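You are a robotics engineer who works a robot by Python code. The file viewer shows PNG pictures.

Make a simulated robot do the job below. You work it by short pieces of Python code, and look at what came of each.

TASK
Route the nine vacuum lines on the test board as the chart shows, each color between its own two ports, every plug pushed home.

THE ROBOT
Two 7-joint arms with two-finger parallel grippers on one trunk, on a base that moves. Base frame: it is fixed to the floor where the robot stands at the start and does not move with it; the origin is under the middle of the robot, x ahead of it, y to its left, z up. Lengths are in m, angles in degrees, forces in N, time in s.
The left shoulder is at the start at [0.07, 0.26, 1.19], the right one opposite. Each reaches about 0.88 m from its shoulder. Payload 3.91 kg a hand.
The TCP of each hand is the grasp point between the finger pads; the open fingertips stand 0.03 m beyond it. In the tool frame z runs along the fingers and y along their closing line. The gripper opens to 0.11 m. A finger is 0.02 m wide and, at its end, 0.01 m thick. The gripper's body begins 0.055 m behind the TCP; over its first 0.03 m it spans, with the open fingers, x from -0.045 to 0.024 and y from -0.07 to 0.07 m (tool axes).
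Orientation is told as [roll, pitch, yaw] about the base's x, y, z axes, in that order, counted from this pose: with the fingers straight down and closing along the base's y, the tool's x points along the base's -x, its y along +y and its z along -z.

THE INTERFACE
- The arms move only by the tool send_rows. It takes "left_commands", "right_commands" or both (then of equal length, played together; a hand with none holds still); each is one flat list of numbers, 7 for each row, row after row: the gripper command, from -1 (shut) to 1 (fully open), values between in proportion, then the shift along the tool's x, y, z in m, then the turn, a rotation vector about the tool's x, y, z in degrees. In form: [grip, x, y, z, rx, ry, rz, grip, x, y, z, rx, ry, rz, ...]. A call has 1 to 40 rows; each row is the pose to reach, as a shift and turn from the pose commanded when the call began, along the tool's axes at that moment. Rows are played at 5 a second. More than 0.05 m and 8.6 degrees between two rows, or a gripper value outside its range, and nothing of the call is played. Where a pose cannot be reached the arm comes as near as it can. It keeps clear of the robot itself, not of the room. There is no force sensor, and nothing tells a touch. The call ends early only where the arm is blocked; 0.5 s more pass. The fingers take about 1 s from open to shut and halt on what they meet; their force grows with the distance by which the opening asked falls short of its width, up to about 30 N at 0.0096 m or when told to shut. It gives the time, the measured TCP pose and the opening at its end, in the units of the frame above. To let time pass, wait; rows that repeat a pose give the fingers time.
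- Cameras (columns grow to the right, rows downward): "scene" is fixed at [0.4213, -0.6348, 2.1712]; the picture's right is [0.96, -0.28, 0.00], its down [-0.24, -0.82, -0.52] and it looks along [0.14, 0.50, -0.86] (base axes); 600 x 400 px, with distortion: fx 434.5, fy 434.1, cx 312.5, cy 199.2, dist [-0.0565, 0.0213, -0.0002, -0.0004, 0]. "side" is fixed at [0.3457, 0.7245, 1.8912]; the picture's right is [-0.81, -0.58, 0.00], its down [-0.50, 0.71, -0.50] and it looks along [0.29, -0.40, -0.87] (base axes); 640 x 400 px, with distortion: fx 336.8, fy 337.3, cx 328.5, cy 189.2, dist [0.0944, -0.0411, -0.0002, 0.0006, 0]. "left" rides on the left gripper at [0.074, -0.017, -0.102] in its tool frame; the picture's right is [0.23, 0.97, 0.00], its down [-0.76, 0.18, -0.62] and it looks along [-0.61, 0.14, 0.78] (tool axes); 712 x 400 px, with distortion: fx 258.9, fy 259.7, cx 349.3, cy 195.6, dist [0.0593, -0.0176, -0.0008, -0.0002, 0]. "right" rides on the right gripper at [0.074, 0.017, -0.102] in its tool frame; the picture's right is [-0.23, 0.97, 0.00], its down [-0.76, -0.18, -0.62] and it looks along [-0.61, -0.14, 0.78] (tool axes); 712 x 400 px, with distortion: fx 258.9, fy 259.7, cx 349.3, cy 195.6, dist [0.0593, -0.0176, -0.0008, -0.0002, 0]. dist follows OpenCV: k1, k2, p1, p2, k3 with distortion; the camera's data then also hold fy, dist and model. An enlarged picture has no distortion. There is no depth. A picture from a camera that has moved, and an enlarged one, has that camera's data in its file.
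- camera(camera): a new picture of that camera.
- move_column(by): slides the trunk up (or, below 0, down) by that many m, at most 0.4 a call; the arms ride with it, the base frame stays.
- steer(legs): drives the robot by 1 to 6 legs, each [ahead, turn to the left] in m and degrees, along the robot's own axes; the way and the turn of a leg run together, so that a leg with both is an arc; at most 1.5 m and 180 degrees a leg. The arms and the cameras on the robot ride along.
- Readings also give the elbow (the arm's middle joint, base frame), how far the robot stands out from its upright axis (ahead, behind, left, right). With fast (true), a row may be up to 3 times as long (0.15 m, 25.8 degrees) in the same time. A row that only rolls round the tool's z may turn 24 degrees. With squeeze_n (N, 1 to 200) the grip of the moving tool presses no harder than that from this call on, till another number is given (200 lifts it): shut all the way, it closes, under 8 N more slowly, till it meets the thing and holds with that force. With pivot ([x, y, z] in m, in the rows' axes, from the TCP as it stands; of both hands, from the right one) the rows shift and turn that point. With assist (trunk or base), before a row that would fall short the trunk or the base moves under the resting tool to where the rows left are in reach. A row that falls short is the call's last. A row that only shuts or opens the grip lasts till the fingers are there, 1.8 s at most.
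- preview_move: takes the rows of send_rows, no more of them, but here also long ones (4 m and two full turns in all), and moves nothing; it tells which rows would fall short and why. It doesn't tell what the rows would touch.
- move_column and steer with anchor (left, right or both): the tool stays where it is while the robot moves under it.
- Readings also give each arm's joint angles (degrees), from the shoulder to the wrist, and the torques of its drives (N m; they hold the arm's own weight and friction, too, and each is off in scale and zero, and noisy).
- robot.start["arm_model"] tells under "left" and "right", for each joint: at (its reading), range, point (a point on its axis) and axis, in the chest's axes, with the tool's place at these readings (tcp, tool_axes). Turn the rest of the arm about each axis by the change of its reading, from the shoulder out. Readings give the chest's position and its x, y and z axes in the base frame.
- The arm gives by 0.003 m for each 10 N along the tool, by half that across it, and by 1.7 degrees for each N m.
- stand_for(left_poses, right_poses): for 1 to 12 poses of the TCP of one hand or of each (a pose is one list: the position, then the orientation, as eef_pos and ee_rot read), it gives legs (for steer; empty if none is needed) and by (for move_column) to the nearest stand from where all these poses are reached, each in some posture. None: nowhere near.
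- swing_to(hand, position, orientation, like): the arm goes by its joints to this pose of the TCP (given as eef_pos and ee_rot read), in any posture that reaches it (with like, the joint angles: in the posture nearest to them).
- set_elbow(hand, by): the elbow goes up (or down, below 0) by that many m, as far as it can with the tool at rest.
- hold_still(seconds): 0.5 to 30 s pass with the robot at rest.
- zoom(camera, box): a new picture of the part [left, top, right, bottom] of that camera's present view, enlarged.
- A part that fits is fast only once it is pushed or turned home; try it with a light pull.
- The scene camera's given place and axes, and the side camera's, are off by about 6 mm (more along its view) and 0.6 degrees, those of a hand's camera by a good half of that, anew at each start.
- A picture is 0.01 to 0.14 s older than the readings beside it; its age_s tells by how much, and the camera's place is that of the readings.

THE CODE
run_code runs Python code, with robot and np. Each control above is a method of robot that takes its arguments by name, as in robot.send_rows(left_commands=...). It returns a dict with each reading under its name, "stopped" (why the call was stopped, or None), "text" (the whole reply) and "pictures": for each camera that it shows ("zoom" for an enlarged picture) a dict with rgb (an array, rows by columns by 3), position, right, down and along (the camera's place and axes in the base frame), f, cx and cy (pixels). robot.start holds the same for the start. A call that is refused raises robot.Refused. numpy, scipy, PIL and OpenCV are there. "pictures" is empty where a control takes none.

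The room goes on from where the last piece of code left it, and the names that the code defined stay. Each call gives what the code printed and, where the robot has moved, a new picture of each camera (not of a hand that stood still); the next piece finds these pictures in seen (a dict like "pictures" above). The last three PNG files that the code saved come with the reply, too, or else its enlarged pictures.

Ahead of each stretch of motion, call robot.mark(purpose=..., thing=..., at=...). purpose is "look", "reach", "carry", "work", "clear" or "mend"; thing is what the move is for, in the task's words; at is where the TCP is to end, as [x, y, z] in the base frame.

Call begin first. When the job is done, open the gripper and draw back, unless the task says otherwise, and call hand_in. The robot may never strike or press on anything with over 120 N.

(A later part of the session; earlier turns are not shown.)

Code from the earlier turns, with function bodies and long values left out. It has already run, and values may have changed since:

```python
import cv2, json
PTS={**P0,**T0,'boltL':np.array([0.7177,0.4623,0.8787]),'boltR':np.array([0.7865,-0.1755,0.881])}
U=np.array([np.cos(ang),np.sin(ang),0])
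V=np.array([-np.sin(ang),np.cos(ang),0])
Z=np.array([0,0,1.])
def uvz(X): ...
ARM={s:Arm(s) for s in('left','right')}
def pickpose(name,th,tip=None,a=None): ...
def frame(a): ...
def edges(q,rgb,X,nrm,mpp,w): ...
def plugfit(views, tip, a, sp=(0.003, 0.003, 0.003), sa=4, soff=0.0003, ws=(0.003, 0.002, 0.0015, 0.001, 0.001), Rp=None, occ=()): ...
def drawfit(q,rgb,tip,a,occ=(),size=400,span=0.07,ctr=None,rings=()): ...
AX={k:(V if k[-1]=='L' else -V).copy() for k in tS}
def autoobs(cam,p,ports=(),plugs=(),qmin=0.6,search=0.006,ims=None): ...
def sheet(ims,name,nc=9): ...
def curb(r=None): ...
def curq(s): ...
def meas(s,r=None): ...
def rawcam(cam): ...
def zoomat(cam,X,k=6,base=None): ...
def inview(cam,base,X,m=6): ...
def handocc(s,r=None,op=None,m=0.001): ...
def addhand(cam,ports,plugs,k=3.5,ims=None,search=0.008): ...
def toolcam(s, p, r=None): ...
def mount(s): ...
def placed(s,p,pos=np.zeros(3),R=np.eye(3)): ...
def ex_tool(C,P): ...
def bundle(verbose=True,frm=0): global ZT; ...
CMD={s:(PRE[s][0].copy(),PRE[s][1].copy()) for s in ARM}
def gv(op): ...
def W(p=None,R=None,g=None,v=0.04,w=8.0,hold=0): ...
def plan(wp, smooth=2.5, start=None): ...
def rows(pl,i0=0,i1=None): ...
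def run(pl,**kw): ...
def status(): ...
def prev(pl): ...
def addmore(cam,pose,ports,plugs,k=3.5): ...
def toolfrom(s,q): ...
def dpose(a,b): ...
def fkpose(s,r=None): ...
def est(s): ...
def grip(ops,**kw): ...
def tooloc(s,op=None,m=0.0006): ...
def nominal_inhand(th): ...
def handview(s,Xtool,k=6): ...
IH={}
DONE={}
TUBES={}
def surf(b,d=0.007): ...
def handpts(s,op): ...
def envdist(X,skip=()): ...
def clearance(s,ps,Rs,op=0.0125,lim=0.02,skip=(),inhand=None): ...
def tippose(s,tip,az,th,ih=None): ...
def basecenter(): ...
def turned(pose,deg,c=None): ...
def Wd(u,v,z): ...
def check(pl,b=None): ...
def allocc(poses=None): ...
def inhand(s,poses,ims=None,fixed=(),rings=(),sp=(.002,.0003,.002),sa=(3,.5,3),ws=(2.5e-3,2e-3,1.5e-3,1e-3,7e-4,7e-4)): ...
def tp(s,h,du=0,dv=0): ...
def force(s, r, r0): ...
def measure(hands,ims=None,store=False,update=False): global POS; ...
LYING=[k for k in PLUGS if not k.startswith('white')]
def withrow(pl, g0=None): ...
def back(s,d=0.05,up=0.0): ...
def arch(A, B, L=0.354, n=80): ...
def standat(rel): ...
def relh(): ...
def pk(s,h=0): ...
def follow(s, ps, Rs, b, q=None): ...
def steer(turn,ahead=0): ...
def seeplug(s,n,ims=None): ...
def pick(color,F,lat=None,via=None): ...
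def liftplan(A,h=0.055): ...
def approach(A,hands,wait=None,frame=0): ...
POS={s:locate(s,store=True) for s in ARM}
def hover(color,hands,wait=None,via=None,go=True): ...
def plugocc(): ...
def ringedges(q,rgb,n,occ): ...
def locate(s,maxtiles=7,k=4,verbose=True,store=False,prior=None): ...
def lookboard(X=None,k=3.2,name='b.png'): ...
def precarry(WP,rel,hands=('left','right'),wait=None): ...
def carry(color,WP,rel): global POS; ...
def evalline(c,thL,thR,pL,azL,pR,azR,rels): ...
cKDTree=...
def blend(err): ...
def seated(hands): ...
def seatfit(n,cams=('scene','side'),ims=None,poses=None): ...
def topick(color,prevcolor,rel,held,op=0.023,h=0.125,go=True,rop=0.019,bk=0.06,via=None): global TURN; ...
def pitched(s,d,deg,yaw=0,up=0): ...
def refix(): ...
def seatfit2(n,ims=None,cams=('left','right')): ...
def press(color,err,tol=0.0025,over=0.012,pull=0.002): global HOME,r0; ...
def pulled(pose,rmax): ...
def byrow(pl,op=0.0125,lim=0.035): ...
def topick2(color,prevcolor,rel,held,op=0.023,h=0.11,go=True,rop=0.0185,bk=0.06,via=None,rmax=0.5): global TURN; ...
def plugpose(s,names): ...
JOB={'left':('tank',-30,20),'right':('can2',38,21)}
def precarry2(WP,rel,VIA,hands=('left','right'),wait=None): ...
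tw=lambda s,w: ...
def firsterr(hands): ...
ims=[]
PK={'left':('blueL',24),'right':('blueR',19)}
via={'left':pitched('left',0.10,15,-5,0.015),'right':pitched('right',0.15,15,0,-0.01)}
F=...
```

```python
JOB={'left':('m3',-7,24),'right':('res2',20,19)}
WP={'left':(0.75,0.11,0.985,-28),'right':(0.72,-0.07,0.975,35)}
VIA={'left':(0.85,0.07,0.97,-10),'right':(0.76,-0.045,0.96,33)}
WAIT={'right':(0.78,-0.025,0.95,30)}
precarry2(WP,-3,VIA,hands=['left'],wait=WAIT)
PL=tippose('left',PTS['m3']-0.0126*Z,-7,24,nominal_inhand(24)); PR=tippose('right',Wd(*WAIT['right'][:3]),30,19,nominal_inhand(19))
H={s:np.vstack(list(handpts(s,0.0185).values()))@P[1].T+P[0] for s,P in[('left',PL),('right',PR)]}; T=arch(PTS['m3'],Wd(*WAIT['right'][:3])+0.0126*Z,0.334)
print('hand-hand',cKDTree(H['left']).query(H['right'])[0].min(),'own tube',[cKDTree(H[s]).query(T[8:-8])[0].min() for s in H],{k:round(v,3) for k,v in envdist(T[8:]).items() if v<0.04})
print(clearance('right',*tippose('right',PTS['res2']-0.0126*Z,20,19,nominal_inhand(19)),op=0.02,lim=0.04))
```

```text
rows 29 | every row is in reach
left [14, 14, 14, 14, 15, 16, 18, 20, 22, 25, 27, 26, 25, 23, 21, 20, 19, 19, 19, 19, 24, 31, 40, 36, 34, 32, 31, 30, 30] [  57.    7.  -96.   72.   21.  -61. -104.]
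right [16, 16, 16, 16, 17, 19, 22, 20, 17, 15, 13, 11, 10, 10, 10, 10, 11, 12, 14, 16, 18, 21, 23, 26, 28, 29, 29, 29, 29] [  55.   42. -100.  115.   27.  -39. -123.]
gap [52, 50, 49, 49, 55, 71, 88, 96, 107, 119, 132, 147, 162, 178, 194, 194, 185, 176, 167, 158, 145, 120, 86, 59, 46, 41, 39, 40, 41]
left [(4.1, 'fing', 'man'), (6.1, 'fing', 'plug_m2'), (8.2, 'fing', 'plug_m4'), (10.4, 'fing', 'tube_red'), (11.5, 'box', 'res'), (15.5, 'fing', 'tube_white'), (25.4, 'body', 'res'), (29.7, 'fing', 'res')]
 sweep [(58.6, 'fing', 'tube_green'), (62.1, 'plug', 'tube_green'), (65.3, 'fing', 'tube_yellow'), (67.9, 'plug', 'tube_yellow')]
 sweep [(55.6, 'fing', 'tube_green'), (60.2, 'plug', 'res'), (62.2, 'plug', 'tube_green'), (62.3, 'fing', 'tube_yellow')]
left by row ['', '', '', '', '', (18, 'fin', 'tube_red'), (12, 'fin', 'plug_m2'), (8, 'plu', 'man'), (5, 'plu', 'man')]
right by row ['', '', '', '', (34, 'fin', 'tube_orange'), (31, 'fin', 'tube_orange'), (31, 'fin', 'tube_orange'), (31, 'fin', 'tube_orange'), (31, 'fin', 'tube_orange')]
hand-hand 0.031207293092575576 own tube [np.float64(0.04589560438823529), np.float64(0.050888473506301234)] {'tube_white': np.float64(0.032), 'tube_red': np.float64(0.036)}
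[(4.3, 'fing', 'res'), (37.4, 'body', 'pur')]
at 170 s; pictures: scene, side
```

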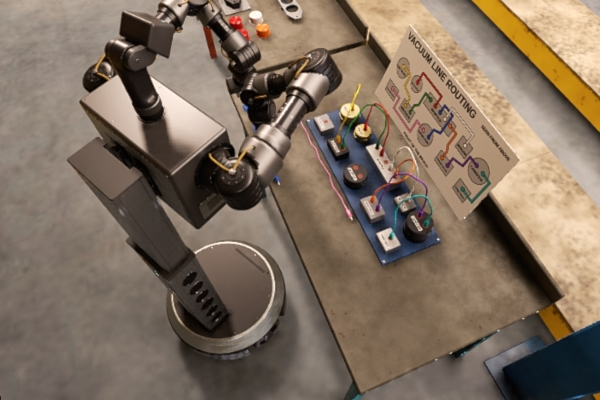

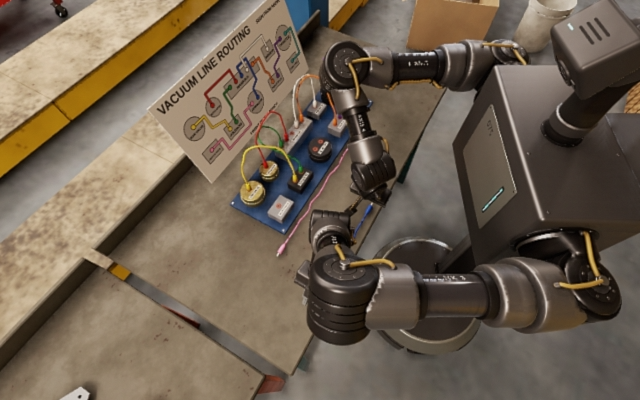

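```python
pick('blue',F); carry('blue',WP,-3)
wait={'right':tw('right',WAIT['right'])}
pl=hover('blue',['left'],wait=wait,via={s:[tw(s,VIA[s])] for s in ARM},go=False); byrow(pl)
```

```text
left [(1.3, 'fing', 'table')]
right [(1.4, 'fing', 'table')]
rows 7 | every row is in reach
l t 172.6 uvz [0.5491 0.5326 0.8947] err [-1.8  0.2  2. ] [ 0.  -0.2  0. ] op 0.0121 q [93, 9, -134, 100, -68, -16, -115] tq [26.58, -0.99, 4.13, -1.02, -0.89, -0.07, 0.04]
r t 172.6 uvz [0.5521 0.1821 0.892 ] err [ 0.7  0.2 -0.9] [ 0.  -0.2 -0.1] op 0.0123 q [90, -7, -127, 109, -67, 3, -39] tq [19.07, 0.12, 5.41, 0.44, -0.51, 0.44, 0.02]
chest z 1.3036
left margin [14, 14, 15, 16, 18, 20, 22, 25, 27, 26, 24, 22, 21, 20, 19, 18, 18, 19, 19, 20] e 0.0 [  57.   27. -106.  124.   54.  -67. -145.] [(5.2, 'plug', 'table'), (6.8, 'fing', 'table')]
right margin [16, 16, 16, 18, 21, 20, 18, 15, 13, 11, 10, 10, 9, 10, 10, 12, 13, 15, 16, 17] e 0.0 [  57.   54. -105.  127.   27.  -34. -126.] [(5.3, 'plug', 'table'), (6.9, 'fing', 'table')]
gap [48, 47, 49, 64, 80, 90, 101, 113, 127, 142, 158, 174, 190, 192, 183, 175, 166, 159, 155, 154]
span [303, 301, 296, 287, 274, 261, 250, 239, 228, 219, 211, 204, 198, 193, 189, 186, 184, 183, 182, 182]
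rows 20 | every row is in reach
l t 177.8 uvz [0.643  0.3843 1.0235] err [-0.2  0.6  0.7] [ 0.   0.1 -0.2] op 0.012 q [58, 27, -108, 124, 54, -67, -143] tq [21.73, -0.17, 6.12, 4.98, 1.12, 0.56, -0.04]
r t 177.8 uvz [0.7247 0.191  1.0102] err [-0.5 -0.1 -0.7] [0.  0.1 0. ] op 0.0122 q [53, 54, -99, 126, 24, -33, -126] tq [14.0, 5.41, 6.92, 4.14, 1.48, 0.69, 0.03]
chest z 1.3082
base [0.1988, 0.1244, 3.3] turned -30.98 rel heading -3.2
 locate left {'sol2': 26, 'sol1': 26, 'm1': 26, 'm2': 22, 'm3': 59, 'pur1': 26, 'pur2': 26, 'tank': 26, 'm4': 25, 'm5': 26, 'sen': 30, 'reg': 26, 'heat': 60} rms 0.12 vis-est [ 0.36 -0.42  0.32] vis-cmd [ 0.47 -0.67  0.94] [-0.01  0.06 -0.2 ]
 locate right {'pur2': 26, 'pur1': 26, 'res2': 26, 'res1': 24, 'sol2': 14, 'tank': 26, 'can1': 19, 'sen': 28, 'm5': 23, 'm4': 26, 'm3': 60, 'm2': 26, 'reg': 21} rms 0.18 vis-est [ 0.16 -0.91  0.59] vis-cmd [ 0.41 -0.77 -0.11] [-0.02  0.07  0.01]
 inhand left tip [-23.87  -0.    41.09] d [ 0.   -0.    1.81] th 23.9 ay -0.2 n [29, 135] q [0.69 0.92] off [[0.0, -0.0], [-0.0, -0.0]] sd [0.12 0.2  0.15]
 inhand right tip [-25.82   0.05  36.56] d [-0.48  0.05 -0.  ] th 18.4 ay 0.2 n [30, 131] q [0.87 0.86] off [[-0.0, 0.0], [0.01, -0.03]] sd [0.11 0.2  0.15]
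left margin [22, 27, 34, 39, 36, 33, 32, 31, 31] e 0.0 [ 61.   8. -98.  77.  16. -65. -99.] [(4.8, 'plug', 'man'), (11.1, 'fing', 'plug_m2'), (11.7, 'fing', 'plug_m4'), (13.7, 'fing', 'tube_red'), (16.0, 'fing', 'tube_white')]
right margin [18, 20, 22, 25, 27, 29, 29, 29, 29] e 0.0 [  54.   42. -100.  115.   28.  -38. -124.] []
gap [149, 137, 105, 74, 52, 43, 40, 40, 40]
span [177, 167, 154, 149, 152, 159, 166, 169, 170]
rows 9 | every row is in reach
left by row ['', '', '', '', '', (18, 'fin', 'tube_red'), (12, 'fin', 'plug_m2'), (8, 'plu', 'man'), (5, 'plu', 'man')]
right by row ['', '', '', '', (34, 'fin', 'tube_orange'), (31, 'fin', 'tube_orange'), (31, 'fin', 'tube_orange'), (31, 'fin', 'tube_orange'), (31, 'fin', 'tube_orange')]
at 180 s; pictures: scene, right, left, side, a.png
```

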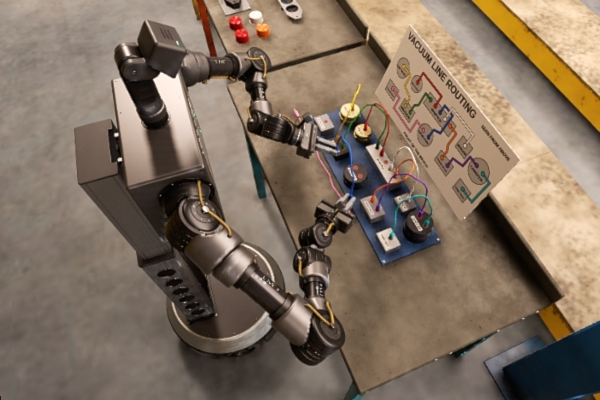

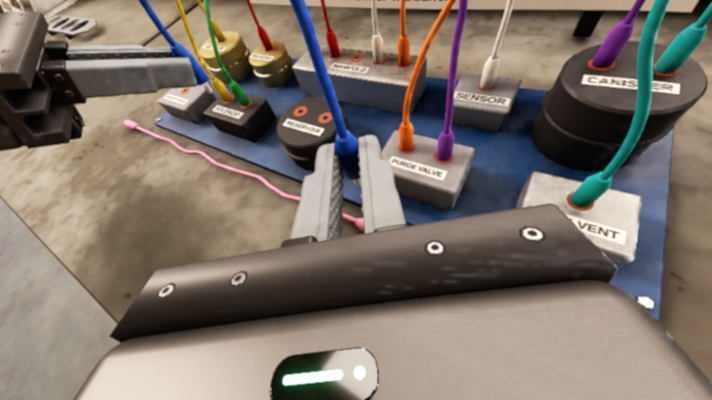

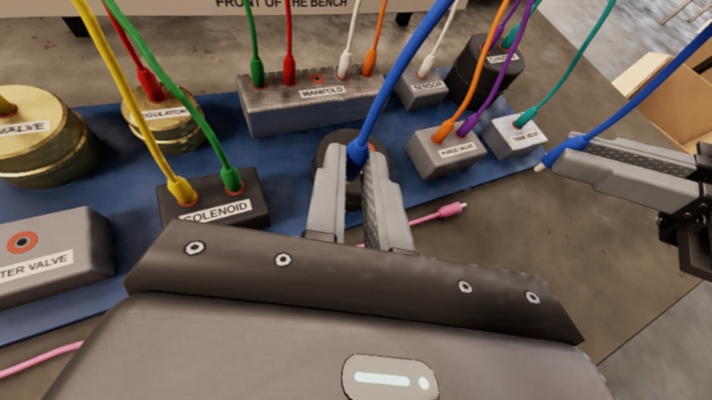

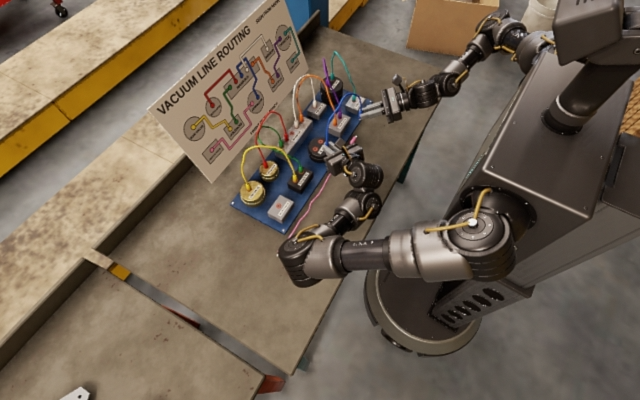

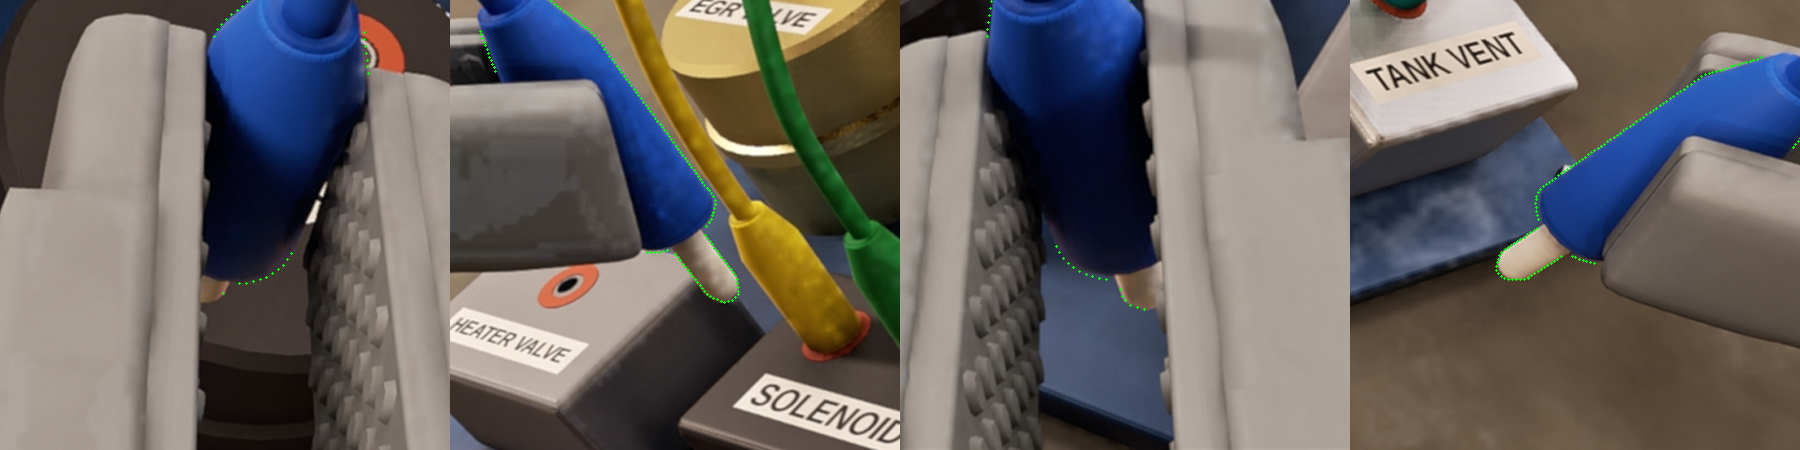

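```python
hover('blue',['left'],wait=wait,via={s:[tw(s,VIA[s])] for s in ARM})
ims=[]; err=measure(['left'],ims); sheet(ims,'a.png',4); print({s:(uvz(e)*1e3).round(2) for s,e in firsterr(['left']).items()})
```

```text
left margin [22, 27, 34, 39, 36, 33, 32, 31, 31] e 0.0 [ 61.   8. -98.  77.  16. -65. -99.] [(4.8, 'plug', 'man'), (11.1, 'fing', 'plug_m2'), (11.7, 'fing', 'plug_m4'), (13.7, 'fing', 'tube_red'), (16.0, 'fing', 'tube_white')]
right margin [18, 20, 22, 25, 27, 29, 29, 29, 29] e 0.0 [  54.   42. -100.  115.   28.  -38. -124.] []
gap [149, 137, 105, 74, 52, 43, 40, 40, 40]
span [177, 167, 154, 149, 152, 159, 166, 169, 170]
rows 9 | every row is in reach
l t 183.0 uvz [0.8957 0.0626 0.9594] err [-1.9  0.4 -0.2] [ 0.3  0.  -0.1] op 0.012 q [50, 6, -82, 76, 31, -60, -128] tq [26.38, -3.3, 5.89, 5.07, 1.66, 0.42, -0.03]
r t 183.0 uvz [ 0.7569 -0.0402  0.9862] err [-0.1 -1.8  0.2] [ 0.   0.1 -0.1] op 0.0122 q [52, 42, -96, 115, 26, -38, -125] tq [16.0, 3.83, 7.17, 4.0, 1.45, 0.88, 0.05]
chest z 1.3082
 locate left {'m3': 12, 'm2': 26, 'm1': 26, 'm5': 29, 'reg': 26, 'sen': 26, 'can1': 15} rms 0.16 vis-est [ 0.12 -0.38  0.68] vis-cmd [-0.88 -0.6   0.62] [ 0.2   0.   -0.12]
 locate right {'pur1': 26, 'res2': 22, 'res1': 55, 'm5': 26, 'm4': 26, 'm3': 48, 'tank': 30, 'sen': 13, 'can1': 19, 'sol2': 12} rms 0.19 vis-est [ 0.24 -0.24  0.58] vis-cmd [-0.19 -1.26  0.67] [-0.01  0.01 -0.01]
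 inhand left tip [-24.1   -0.2   41.33] d [-0.23 -0.19  0.24] th 24.3 ay -0.2 n [27, 51] q [0.96 0.9 ] off [[-0.0, -0.0], [-0.02, 0.01]] sd [0.23 0.17 0.23]
left tip-port mm [-0.74 -0.35  5.3 ] tilt [0.44 0.19]
{'left': array([-0.89, -0.53,  5.61])}
at 183 s; pictures: scene, right, left, side, a.png
```

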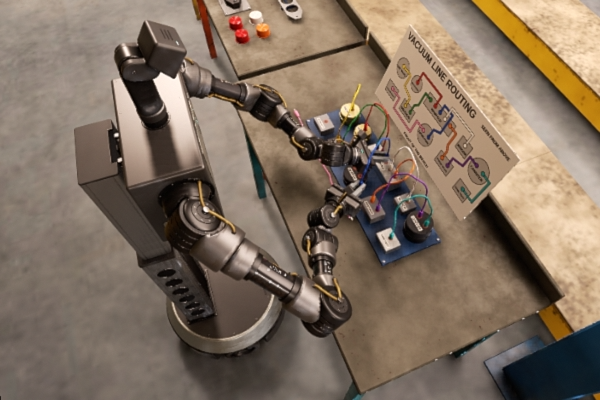

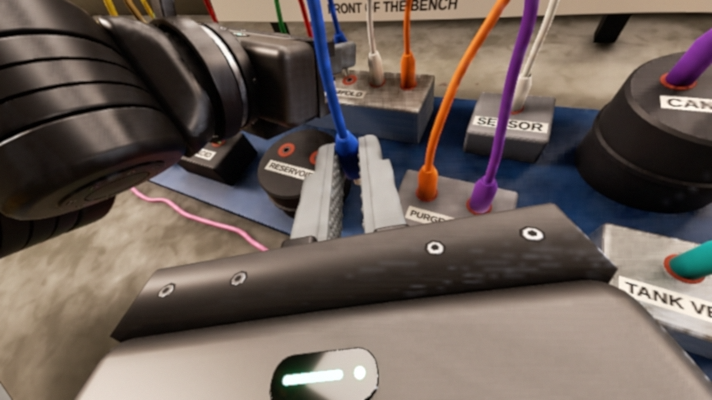

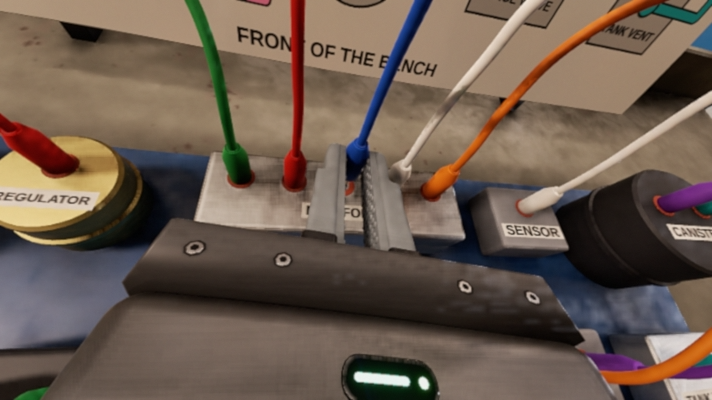

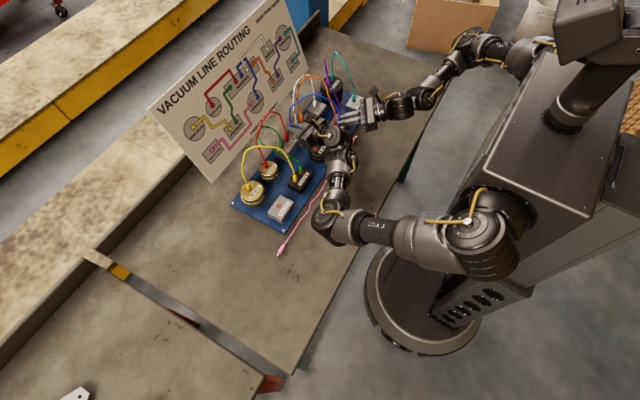

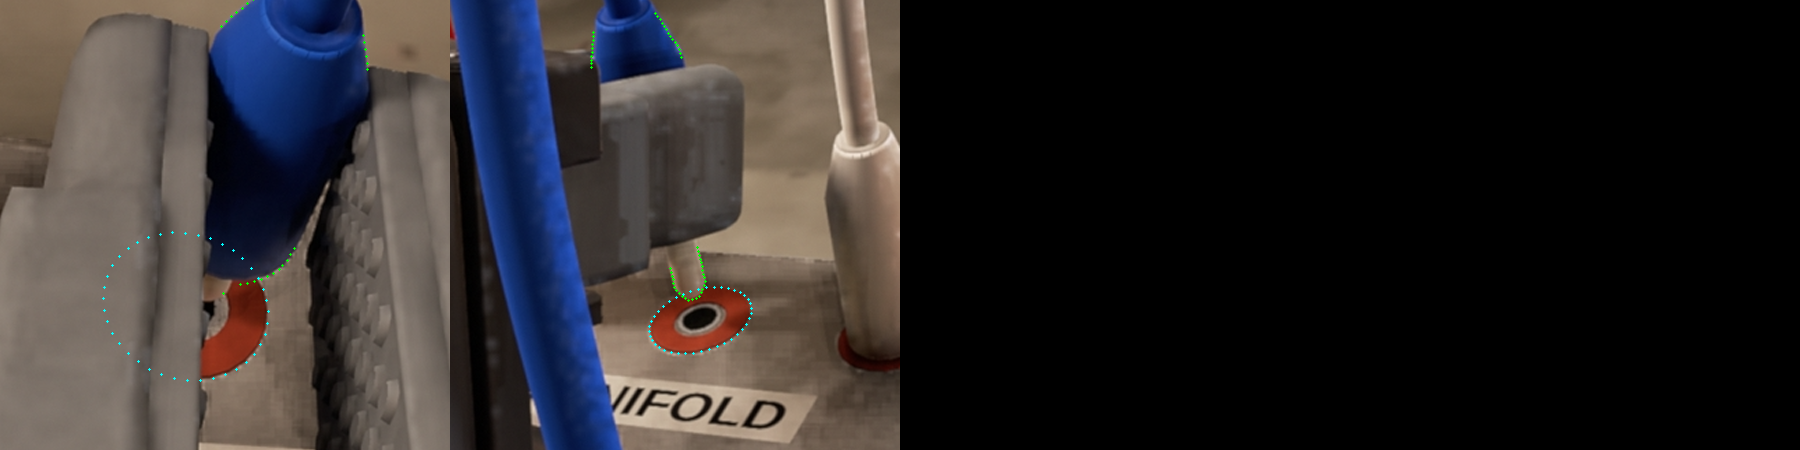

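```python
e={'left':0.5*(err['left']+firsterr(['left'])['left'])}
press('blue',e)
ims=[]; measure(['left'],ims); seated(['left']); sheet(ims,'a.png',4)
```

```text
l t 185.0 uvz [0.8968 0.0633 0.9398] err [-1.6  0.7  9.6] [-0.1 -1.4 -0.1] op 0.012 q [48, 5, -83, 71, 33, -55, -128] tq [9.71, -1.45, 0.28, -0.76, -2.33, -1.23, 0.04]
r t 185.0 uvz [ 0.7547 -0.0374  0.9865] err [-2.3  0.9  0.5] [ 0.  -0.   0.1] op 0.0122 q [52, 42, -96, 114, 26, -38, -125] tq [16.08, 3.3, 7.14, 3.83, 1.61, 0.78, -0.04]
chest z 1.3093
push force [array([  9.7,  -7.4, -27.5])]
l t 185.8 uvz [0.8983 0.0632 0.9414] err [-0.1  0.5 -2.8] [ 0.2  0.1 -0.2] op 0.012 q [48, 6, -82, 73, 31, -57, -128] tq [28.08, -2.4, 6.43, 5.05, 2.52, 0.38, -0.03]
r t 185.8 uvz [ 0.7562 -0.039   0.9872] err [-0.9 -0.6  1.2] [ 0.   0.1 -0.1] op 0.0122 q [52, 42, -96, 115, 26, -38, -125] tq [16.7, 4.32, 7.22, 4.5, 1.4, 0.72, 0.08]
chest z 1.3083
pull force [array([-1.6,  3. ,  4.1])]
 locate left {'m2': 24, 'm1': 26, 'm5': 29, 'reg': 23, 'sen': 26, 'pur2': 11, 'can1': 15} rms 0.19 vis-est [-0.53 -0.09  0.51] vis-cmd [-0.57 -0.41 -1.81] [ 0.12  0.07 -0.27]
 locate right {'pur1': 26, 'res2': 19, 'm5': 26, 'm4': 23, 'tank': 30, 'sen': 14, 'can1': 23} rms 0.17 vis-est [ 0.66 -0.37 -0.13] vis-cmd [ 0.23 -1.51 -0.01] [-0.06 -0.01 -0.05]
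 inhand left tip [-25.4   -0.13  39.61] d [-1.53 -0.12 -1.48] th 20.9 ay -0.1 n [25, 47] q [0.52 0.53] off [[-0.0, -0.0], [-0.01, 0.01]] sd [0.43 0.22 0.33]
left tip-port mm [ -1.76   0.35 -13.1 ] tilt [-3.06  0.47]
left depth by first fit [  0.18  -0.02 -12.3 ]
at 186 s; pictures: scene, left, side, a.png
```

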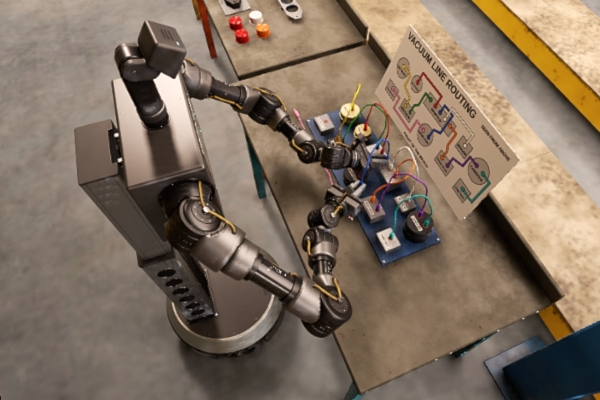

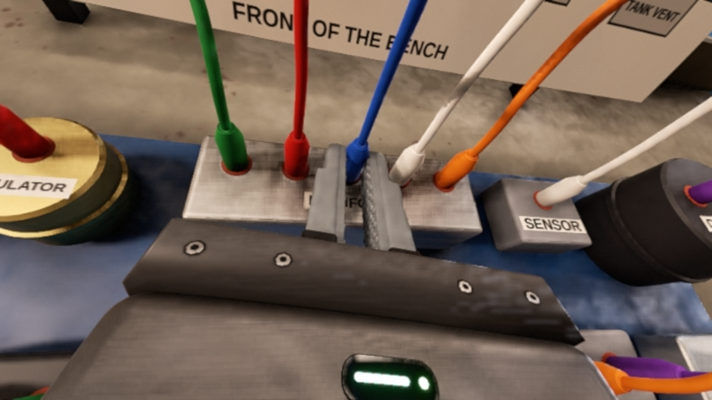

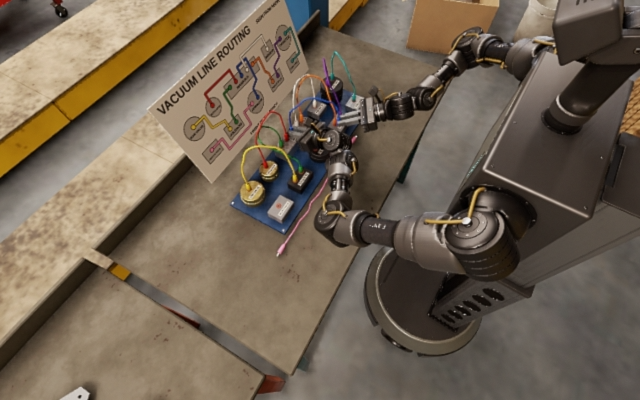

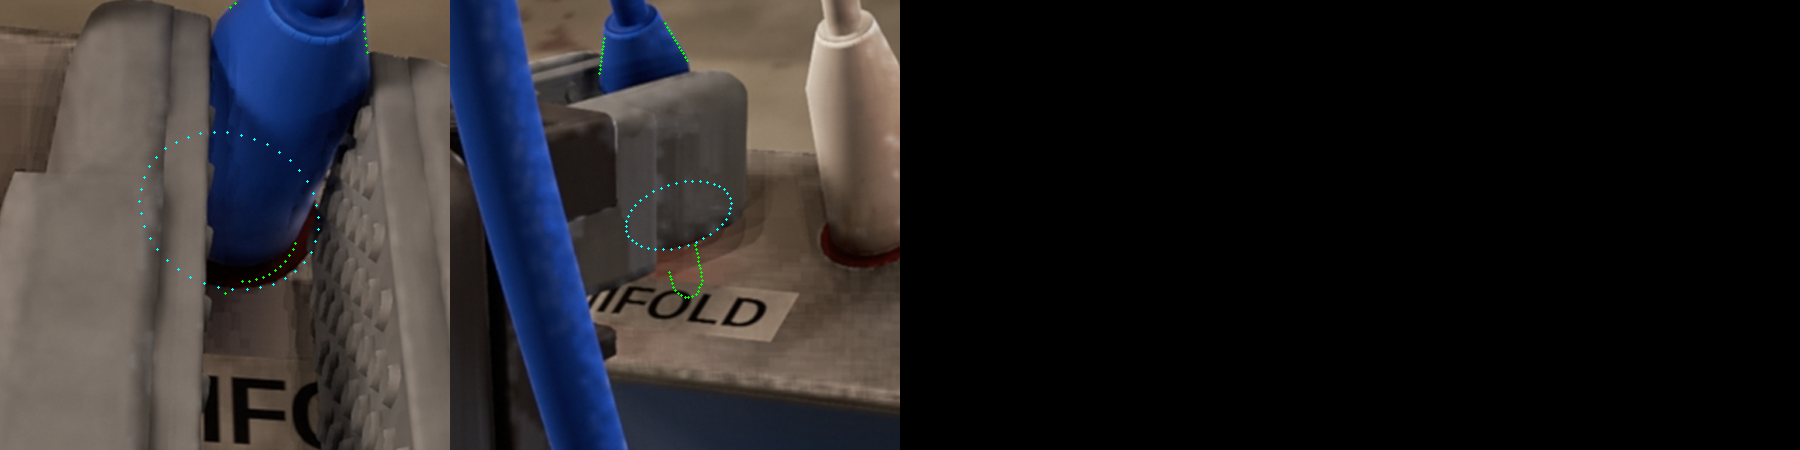

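```python
DONE['m3']='blue'; IHL=IH.pop('left')
PK['left']=('pinkL',20)
print(uvz(PTS['pinkL']),uvz(PTS['pinkR']),uvz(AX['pinkL']),uvz(AX['pinkR']),LYING)
print(uvz(CMD['left'][0]),uvz(CMD['left'][1][:,2]), uvz(pk('left',0.125)[0]))
def mk():
    p1=pitched('left',0.15,5,-10,0.0)
    wp={'left':[W(back('left',0.06),g=0.0185,v=0.025),W(*p1),W(*pk('left',0.125)),W()],
        'right':[W(),W(),W(*tp('right',0.035,-0.012,-0.008)),W(*tp('right',0.005),v=0.015)]}
    return wp
wp=mk(); pl=withrow(plan(wp)); check(pl); byrow({'left':pl['left']},op=0.0185); byrow({'right':pl['right']}); r=prev(pl)
for s in ARM: print(s,(np.array([uvz(p) for p in pl[s][0]])*1e3).astype(int).tolist())
```

```text
[0.73008725 0.46002812 0.86652379] [ 0.73127308 -0.08431477  0.86664672] [0.00621575 0.99998068 0.        ] [ 0.00245012 -0.999997    0.        ] ['pinkL', 'pinkR']
[0.89833679 0.06263243 0.94417266] [ 0.90736231 -0.11269987 -0.40495973] [0.72986197 0.42378574 1.01783477]
left margin [30, 30, 31, 31, 32, 35, 35, 25, 27, 25, 24, 24, 25, 26, 26, 24, 21, 19, 16, 14, 12, 12, 12, 12] e 0.0 [ 110.   29. -134.  106.  -72.    3. -106.] [(1.9, 'fing', 'plug_m3'), (6.4, 'fing', 'plug_m2'), (6.9, 'fing', 'man'), (8.8, 'fing', 'plug_m4'), (10.5, 'fing', 'tube_red'), (14.1, 'box', 'res')]
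right margin [29, 29, 29, 29, 29, 29, 29, 30, 30, 30, 30, 31, 31, 32, 32, 33, 33, 34, 34, 35, 37, 39, 41, 41] e 0.0 [  51.   25. -100.  102.   41.  -49. -131.] [(4.9, 'plug', 'res')]
gap [40, 38, 33, 30, 38, 58, 70, 87, 107, 129, 150, 172, 192, 211, 222, 227, 231, 235, 240, 245, 248, 249, 249, 249]
left by row [(2, 'fin', 'plug_m3'), (2, 'fin', 'plug_m3'), (10, 'fin', 'plug_m3'), (25, 'fin', 'man'), '', '', '', '', '', (30, 'fin', 'tube_green'), (27, 'fin', 'tube_green'), (32, 'fin', 'tube_yellow'), (34, 'fin', 'tube_yellow'), '', '', '', '', '', '', '', '', '', '', '']
right by row [(31, 'fin', 'tube_orange'), (31, 'fin', 'tube_orange'), (31, 'fin', 'tube_orange'), (31, 'fin', 'tube_orange'), (31, 'fin', 'tube_orange'), (31, 'fin', 'tube_orange'), (32, 'fin', 'tube_orange'), (34, 'fin', 'tube_orange'), '', '', '', '', '', '', (35, 'plu', 'res'), (34, 'plu', 'res'), (35, 'plu', 'res'), (35, 'plu', 'res'), (35, 'plu', 'res'), (33, 'plu', 'res'), (26, 'plu', 'res'), (16, 'plu', 'res'), (8, 'plu', 'res'), (5, 'plu', 'res')]
rows 24 | every row is in reach
left [[898, 62, 944], [893, 63, 946], [880, 64, 952], [858, 67, 961], [830, 71, 974], [798, 75, 988], [773, 86, 999], [760, 105, 1005], [757, 130, 1006], [755, 155, 1007], [752, 181, 1008], [750, 206, 1009], [747, 232, 1010], [745, 258, 1011], [743, 283, 1012], [740, 309, 1013], [738, 334, 1014], [735, 360, 1015], [733, 386, 1016], [731, 408, 1017], [730, 420, 1017], [729, 423, 1017], [729, 423, 1017], [729, 423, 1017]]
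right [[757, -38, 986], [757, -38, 986], [757, -38, 986], [757, -38, 986], [757, -38, 986], [757, -38, 986], [757, -36, 986], [758, -33, 986], [760, -29, 986], [761, -24, 986], [763, -20, 986], [764, -15, 986], [766, -11, 986], [768, -6, 986], [769, -2, 986], [771, 2, 986], [772, 6, 986], [774, 11, 987], [776, 15, 987], [778, 20, 985], [781, 24, 978], [786, 27, 968], [789, 29, 960], [790, 30, 957]]
at 186 s; pictures: scene, side
```

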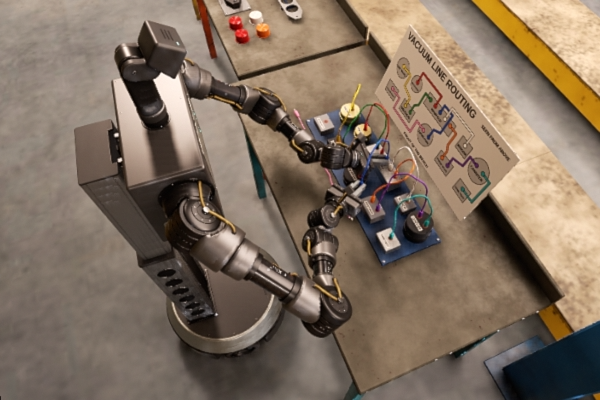

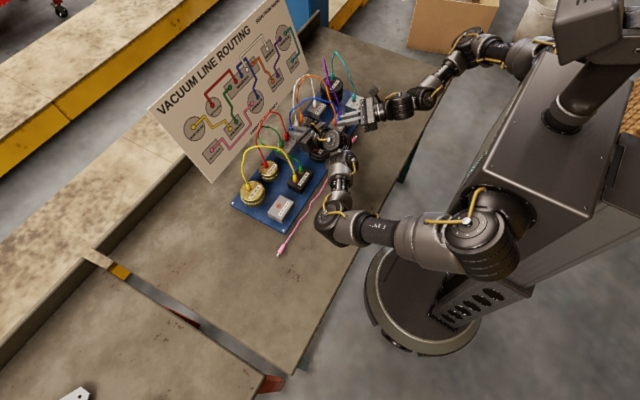

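```python
for th in (20,15,10):
    p,R=pickpose('pinkR',th,a=AX['pinkR'])
    print(th,uvz(p).round(4),clearance('right',p[None],R[None],op=0.0185,lim=0.04))
ims=[cv2.resize(zoomat(c,PTS['pinkR']+0.02*V,6)['rgb'],(900,580)) for c in ('side','scene')]
sheet(ims,'b.png',2)
```

```text
20 [ 0.7312 -0.0481  0.893 ] [(-2.0, 'fing', 'board'), (1.5, 'fing', 'table'), (21.0, 'fing', 'pur'), (28.1, 'body', 'plug_pur1'), (28.8, 'body', 'tube_orange'), (30.2, 'cam', 'res'), (31.8, 'body', 'res'), (39.6, 'body', 'pur')]
15 [ 0.7312 -0.0499  0.8929] [(-2.0, 'fing', 'board'), (1.4, 'fing', 'table'), (21.0, 'fing', 'pur'), (26.4, 'body', 'plug_pur1'), (27.2, 'body', 'tube_orange'), (38.2, 'body', 'res'), (39.5, 'body', 'pur')]
10 [ 0.7312 -0.0517  0.8926] [(-2.0, 'fing', 'board'), (1.4, 'fing', 'table'), (21.0, 'fing', 'pur'), (25.2, 'body', 'plug_pur1'), (27.2, 'body', 'tube_orange'), (39.4, 'body', 'pur')]
at 186 s; pictures: b.png
```

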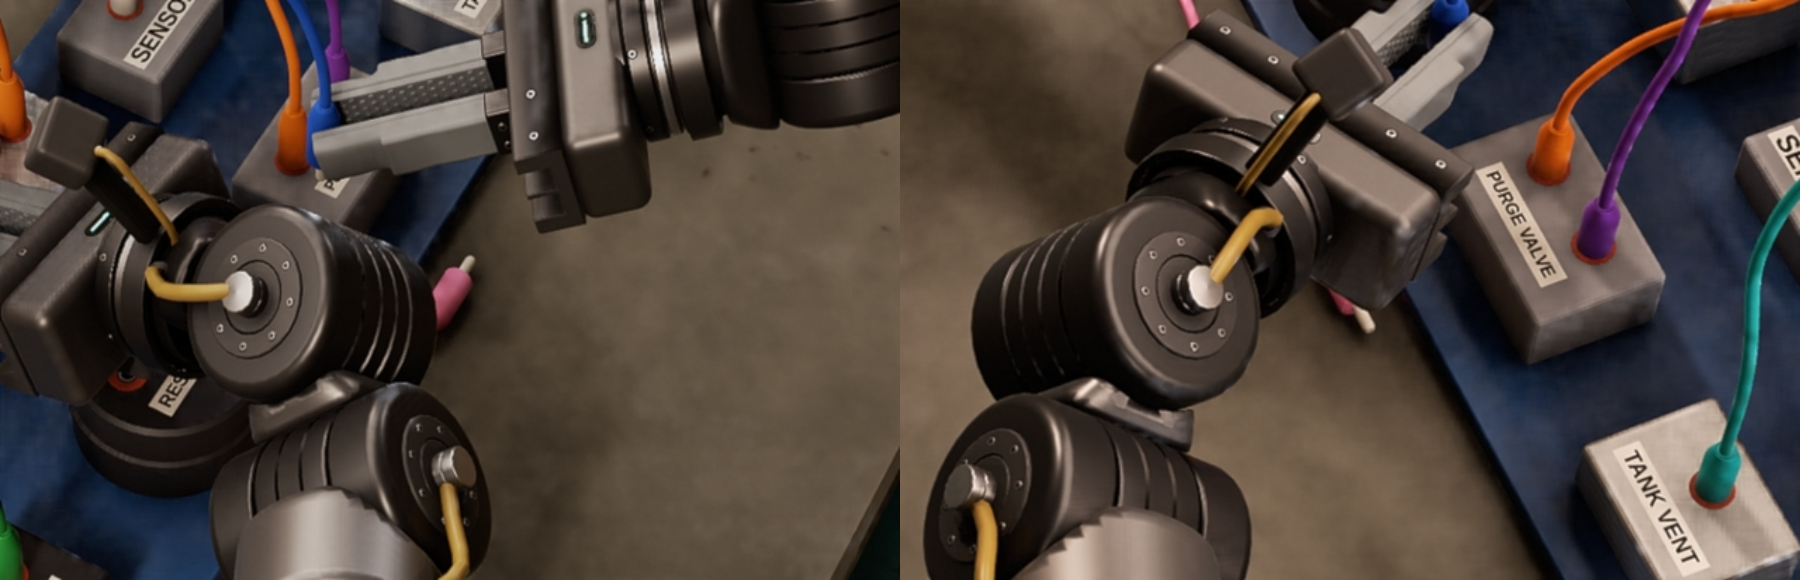

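```python
p1=pitched('left',0.16,5,-10,0.0)
wp={'left':[W(back('left',0.06),g=0.0185,v=0.025),W(*p1),W(*pk('left',0.125)),W()],
    'right':[W(),W(),W(*tp('right',0.03,-0.008,-0.004)),W(*tp('right',0.005),v=0.015)]}
pl=withrow(plan(wp)); check(pl); r=prev(pl); assert 'every row' in r['text']
robot.mark(purpose='carry',thing='blue vacuum line',at=tp('right',0.005)[0].round(3).tolist())
run(pl)
ims=[]; err=measure(['right'],ims); print({s:(uvz(e)*1e3).round(2) for s,e in firsterr(['right']).items()}); seatfit2('m3',ims,cams=('left','right','side','scene')); sheet(ims,'a.png',4)
```

```text
left margin [30, 30, 30, 30, 30, 31, 17, 18, 26, 24, 23, 23, 23, 24, 26, 24, 22, 20, 17, 15, 13, 12, 12, 12] e 0.0 [ 110.   29. -134.  106.  -72.    3. -106.] [(1.9, 'fing', 'plug_m3'), (6.4, 'fing', 'plug_m2'), (6.9, 'fing', 'man'), (8.8, 'fing', 'plug_m4'), (10.5, 'fing', 'tube_red'), (14.1, 'box', 'res')]
right margin [29, 29, 29, 29, 29, 29, 29, 30, 30, 30, 31, 31, 32, 32, 33, 33, 34, 35, 35, 36, 38, 40, 41, 41] e 0.0 [  51.   25. -100.  102.   41.  -49. -131.] [(4.9, 'plug', 'res')]
gap [40, 38, 33, 30, 37, 56, 66, 82, 102, 123, 144, 165, 185, 203, 220, 224, 227, 231, 235, 240, 244, 247, 249, 249]
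rows 24 | every row is in reach
l t 192.7 uvz [0.7296 0.4236 1.0177] err [-0.2 -0.2 -0.1] [-0.1 -0.  -0.1] op 0.0182 q [109, 29, -132, 106, -74, 2, -106] tq [26.81, -1.56, 5.23, -3.09, -1.07, -0.01, -0.07]
r t 192.7 uvz [0.7908 0.0305 0.9573] err [ 0.3  0.1 -0. ] [0.2 0.2 0.1] op 0.0122 q [48, 25, -95, 102, 38, -48, -133] tq [18.05, 0.25, 6.97, 4.67, 1.13, 0.82, 0.04]
chest z 1.3086
 locate left {} rms None vis-est [ 0.  0. -0.] vis-cmd [ 0.04 -0.34  0.73] [-0.06  0.05 -0.02]
 locate right {'res2': 18, 'm4': 26, 'm3': 26, 'm5': 29, 'm2': 10, 'pur2': 30, 'sol2': 18, 'm1': 25, 'reg': 28, 'sen': 26, 'heat': 60} rms 0.22 vis-est [-0.58 -0.63  0.27] vis-cmd [-0.38 -0.69  0.28] [0.05 0.11 0.08]
 inhand right tip [-2.597e+01  2.000e-02  3.664e+01] d [-0.15 -0.03  0.08] th 18.6 ay 0.1 n [29] q [0.69] off [[-0.0, 0.0]] sd [0.8  0.56 1.28]
right tip-port mm [-0.44 -0.59  5.08] tilt [0.06 0.21]
{'right': array([-0.46, -0.62,  5.24])}
m3 blue tip [  0.1    0.03 -12.27] tilt [-0.5 -0.1] [119, 84, 81] [1.   0.94 1.  ] sd 0.12
Traceback (most recent call last):
  File "code85", line 7, in <module>
    ims=[]; err=measure(['right'],ims); print({s:(uvz(e)*1e3).round(2) for s,e in firsterr(['right']).items()}); seatfit2('m3',ims,cams=('left','right','side','scene')); sheet(ims,'a.png',4)
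                                                                                                                                                                          ~~~~~^^^^^^^^^^^^^^^
  File "code16", line 113, in sheet
    z=np.zeros_like(ims[0]); ims=list(ims)+[z]*(-len(ims)%nc); Image.fromarray(np.vstack([np.hstack(ims[i:i+nc]) for i in range(0,len(ims),nc)])).save(name)
                                                                                          ~~~~~~~~~^^^^^^^^^^^^^
ValueError: all the input array dimensions except for the concatenation axis must match exactly, but along dimension 0, the array at index 0 has size 450 and the array at index 1 has size 300
at 193 s; pictures: scene, right, left, side, 1324_zoom.png, 1326_zoom.png, 1328_zoom.png
```

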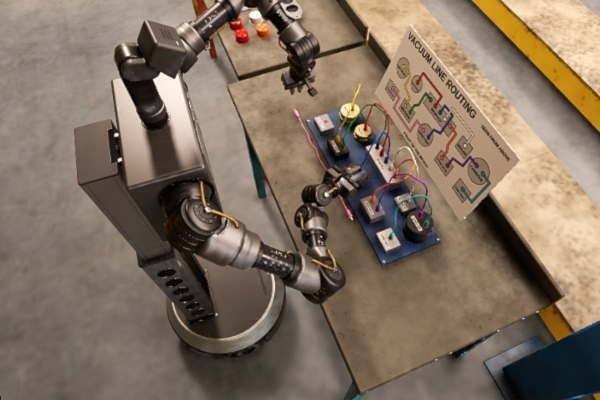

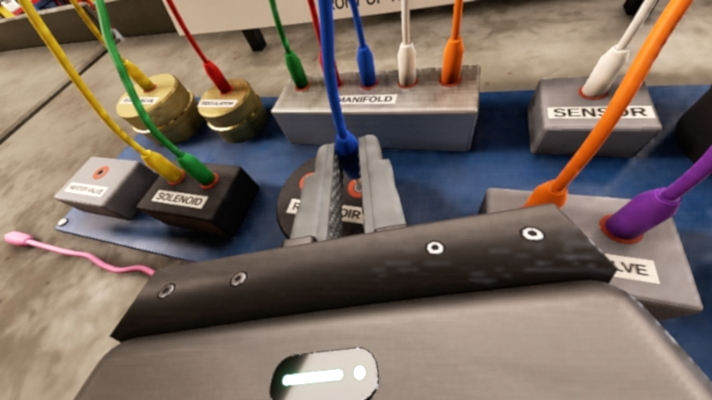

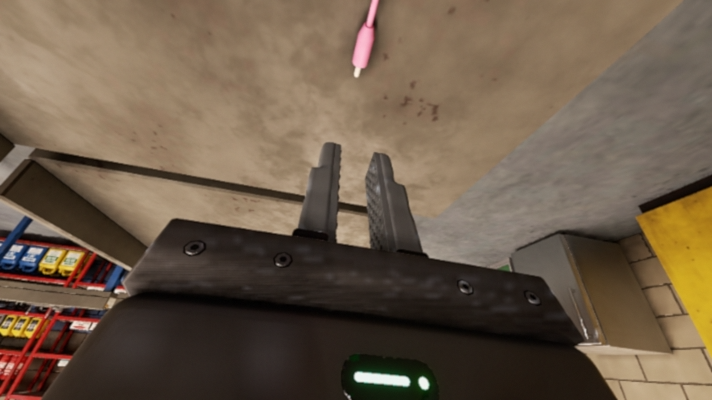

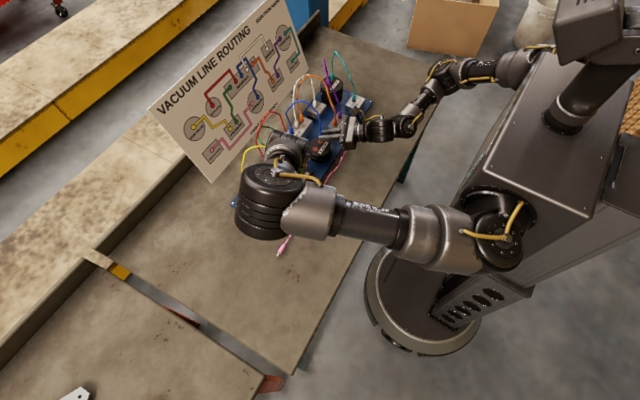

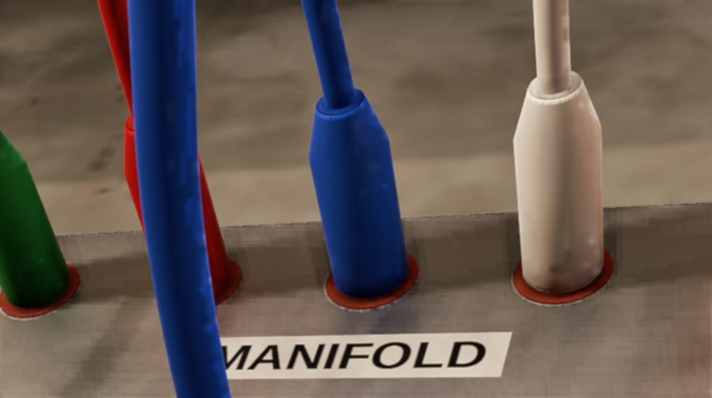

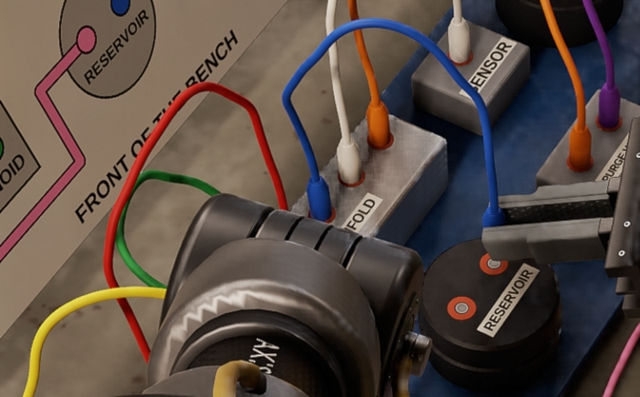

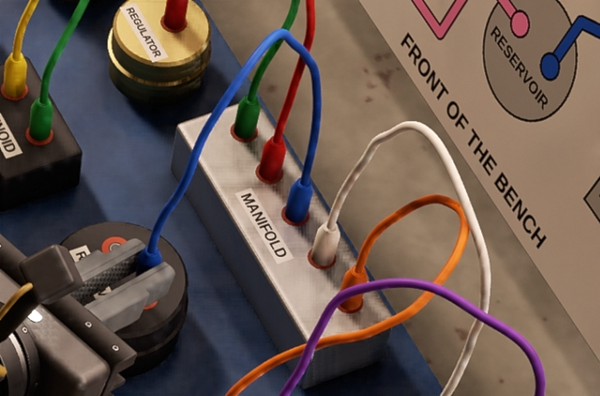

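```python
press('blue',firsterr(['right']))
ims=[]; measure(['right'],ims); seated(['right']); sheet(ims,'a.png',2)
```

```text
l t 194.7 uvz [0.7278 0.4229 1.0201] err [-2.  -0.9  2.3] [-0.1 -0.1 -0.1] op 0.0182 q [109, 29, -132, 106, -74, 2, -106] tq [25.94, -2.21, 5.02, -2.94, -0.93, -0.1, -0.01]
r t 194.7 uvz [0.7895 0.0308 0.9381] err [-1.4 -0.2 10. ] [ 0.9 -1.  -0. ] op 0.0122 q [46, 24, -96, 98, 41, -44, -133] tq [6.27, 2.0, -1.06, -0.28, -2.11, -1.59, 0.07]
chest z 1.3083
push force [array([  0.2,   1.8, -19.6])]
l t 195.6 uvz [0.7299 0.4238 1.0171] err [ 0.1 -0.  -0.7] [-0.2  0.2  0. ] op 0.0182 q [109, 29, -132, 106, -74, 2, -106] tq [27.26, -1.51, 5.11, -2.34, -1.1, 0.0, 0.0]
r t 195.6 uvz [0.7906 0.0307 0.94  ] err [-0.3 -0.3 -2.1] [-0.   0.5  0. ] op 0.0122 q [46, 24, -95, 100, 39, -46, -133] tq [19.96, 0.24, 8.81, 5.79, 2.09, 1.61, 0.01]
chest z 1.3069
pull force [array([-1.5, -1. ,  6. ])]
 locate left {} rms None vis-est [0. 0. 0.] vis-cmd [ 0.51 -0.17 -0.4 ] [-0.14  0.16  0.01]
 locate right {'res1': 38, 'm4': 26, 'm3': 26, 'm5': 30, 'pur2': 29, 'm2': 12, 'm1': 25, 'sol2': 20, 'sol1': 11, 'sen': 26, 'reg': 26, 'egr': 25} rms 0.19 vis-est [ 0.25 -0.86  0.25] vis-cmd [-0.37 -0.7  -2.15] [-0.04  0.32  0.08]
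 inhand right tip [-25.8    0.04  37.06] d [ 0.02 -0.01  0.5 ] th 19.1 ay 0.1 n [29] q [0.76] off [[-0.0, -0.0]] sd [0.78 0.56 1.31]
right tip-port mm [  0.32   0.11 -12.67] tilt [0.38 0.29]
right depth by first fit [ -0.13  -0.07 -12.54]
at 196 s; pictures: scene, right, side, a.png
```

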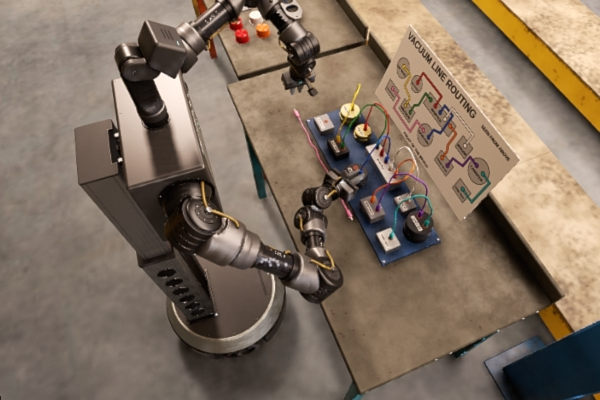

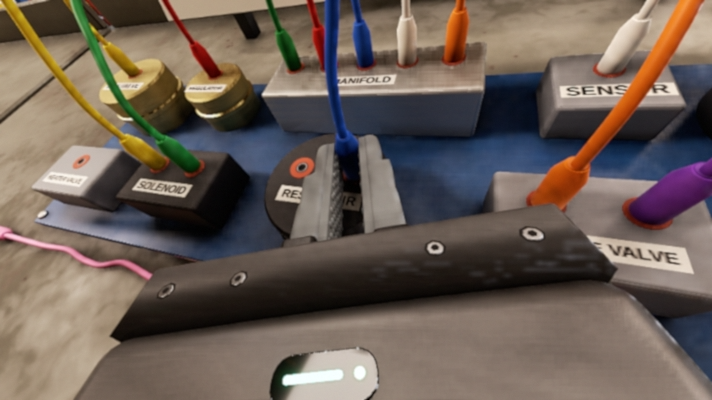

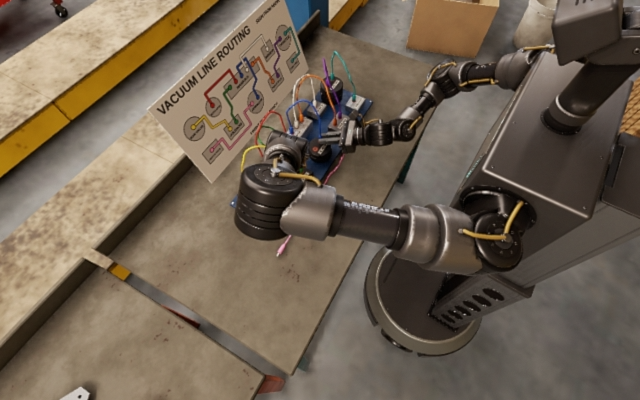

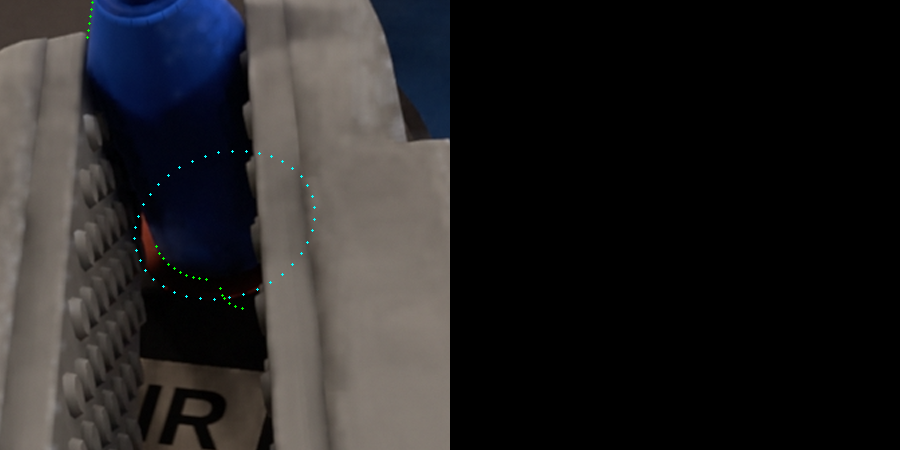

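```python
DONE['res2']='blue'; TUBES['blue']=arch(PTS['m3'],PTS['res2'],0.334)
IHR=IH.pop('right'); PK['right']=('pinkR',20)
JOB={'left':('heat',-20,20),'right':('res1',5,20)}
print(uvz(CMD['right'][0]),uvz(pk('right',0.125)[0]))
wp={'right':[W(back('right',0.035),g=0.0185,v=0.025),W(*pitched('right',0.075,15,10,0.012)),W(*pk('right',0.115))],'left':[W(g=0.023),W(),W()]}
pl=withrow(plan(wp)); check(pl); byrow({'right':pl['right']},op=0.0185); r=prev(pl)
print((np.array([uvz(p) for p in pl['right'][0]])*1e3).astype(int).tolist())
r=prev(plan({s:wp[s]+[W(*pk(s,0))] for s in ARM}))
```

```text
[0.79090385 0.03101789 0.94208189] [ 0.73118428 -0.0480718   1.0179577 ]
right margin [41, 40, 38, 34, 28, 25, 24, 25, 27, 29, 31, 30, 28, 26, 23, 21, 18, 16, 15] e 0.0 [ 107.   -5. -131.   89.  -69.   17.  -96.] [(2.1, 'fing', 'plug_res2'), (7.1, 'fing', 'res'), (7.5, 'fing', 'tube_blue')]
left margin [12, 12, 12, 12, 12, 12, 12, 12, 12, 12, 12, 12, 12, 12, 12, 12, 12, 12, 12] e 0.0 [ 110.   28. -134.  106.  -72.    3. -105.] []
gap [254, 256, 260, 267, 274, 280, 283, 285, 277, 268, 258, 248, 238, 229, 220, 213, 206, 193, 188]
right by row [(2, 'fin', 'plug_res2'), (2, 'fin', 'plug_res2'), (9, 'fin', 'plug_res2'), (21, 'fin', 'res'), (32, 'fin', 'res'), '', '', '', '', '', '', '', '', '', '', '', '', '', '']
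rows 19 | every row is in reach
[[790, 31, 942], [785, 29, 943], [773, 24, 948], [755, 18, 957], [738, 11, 967], [728, 6, 975], [724, 1, 980], [725, -3, 983], [725, -7, 985], [726, -12, 988], [727, -16, 990], [727, -21, 993], [728, -26, 995], [728, -30, 998], [729, -35, 1000], [730, -39, 1003], [730, -44, 1005], [731, -47, 1007], [731, -48, 1007]]
rows 22 | every row is in reach
at 196 s; pictures: scene, side
```

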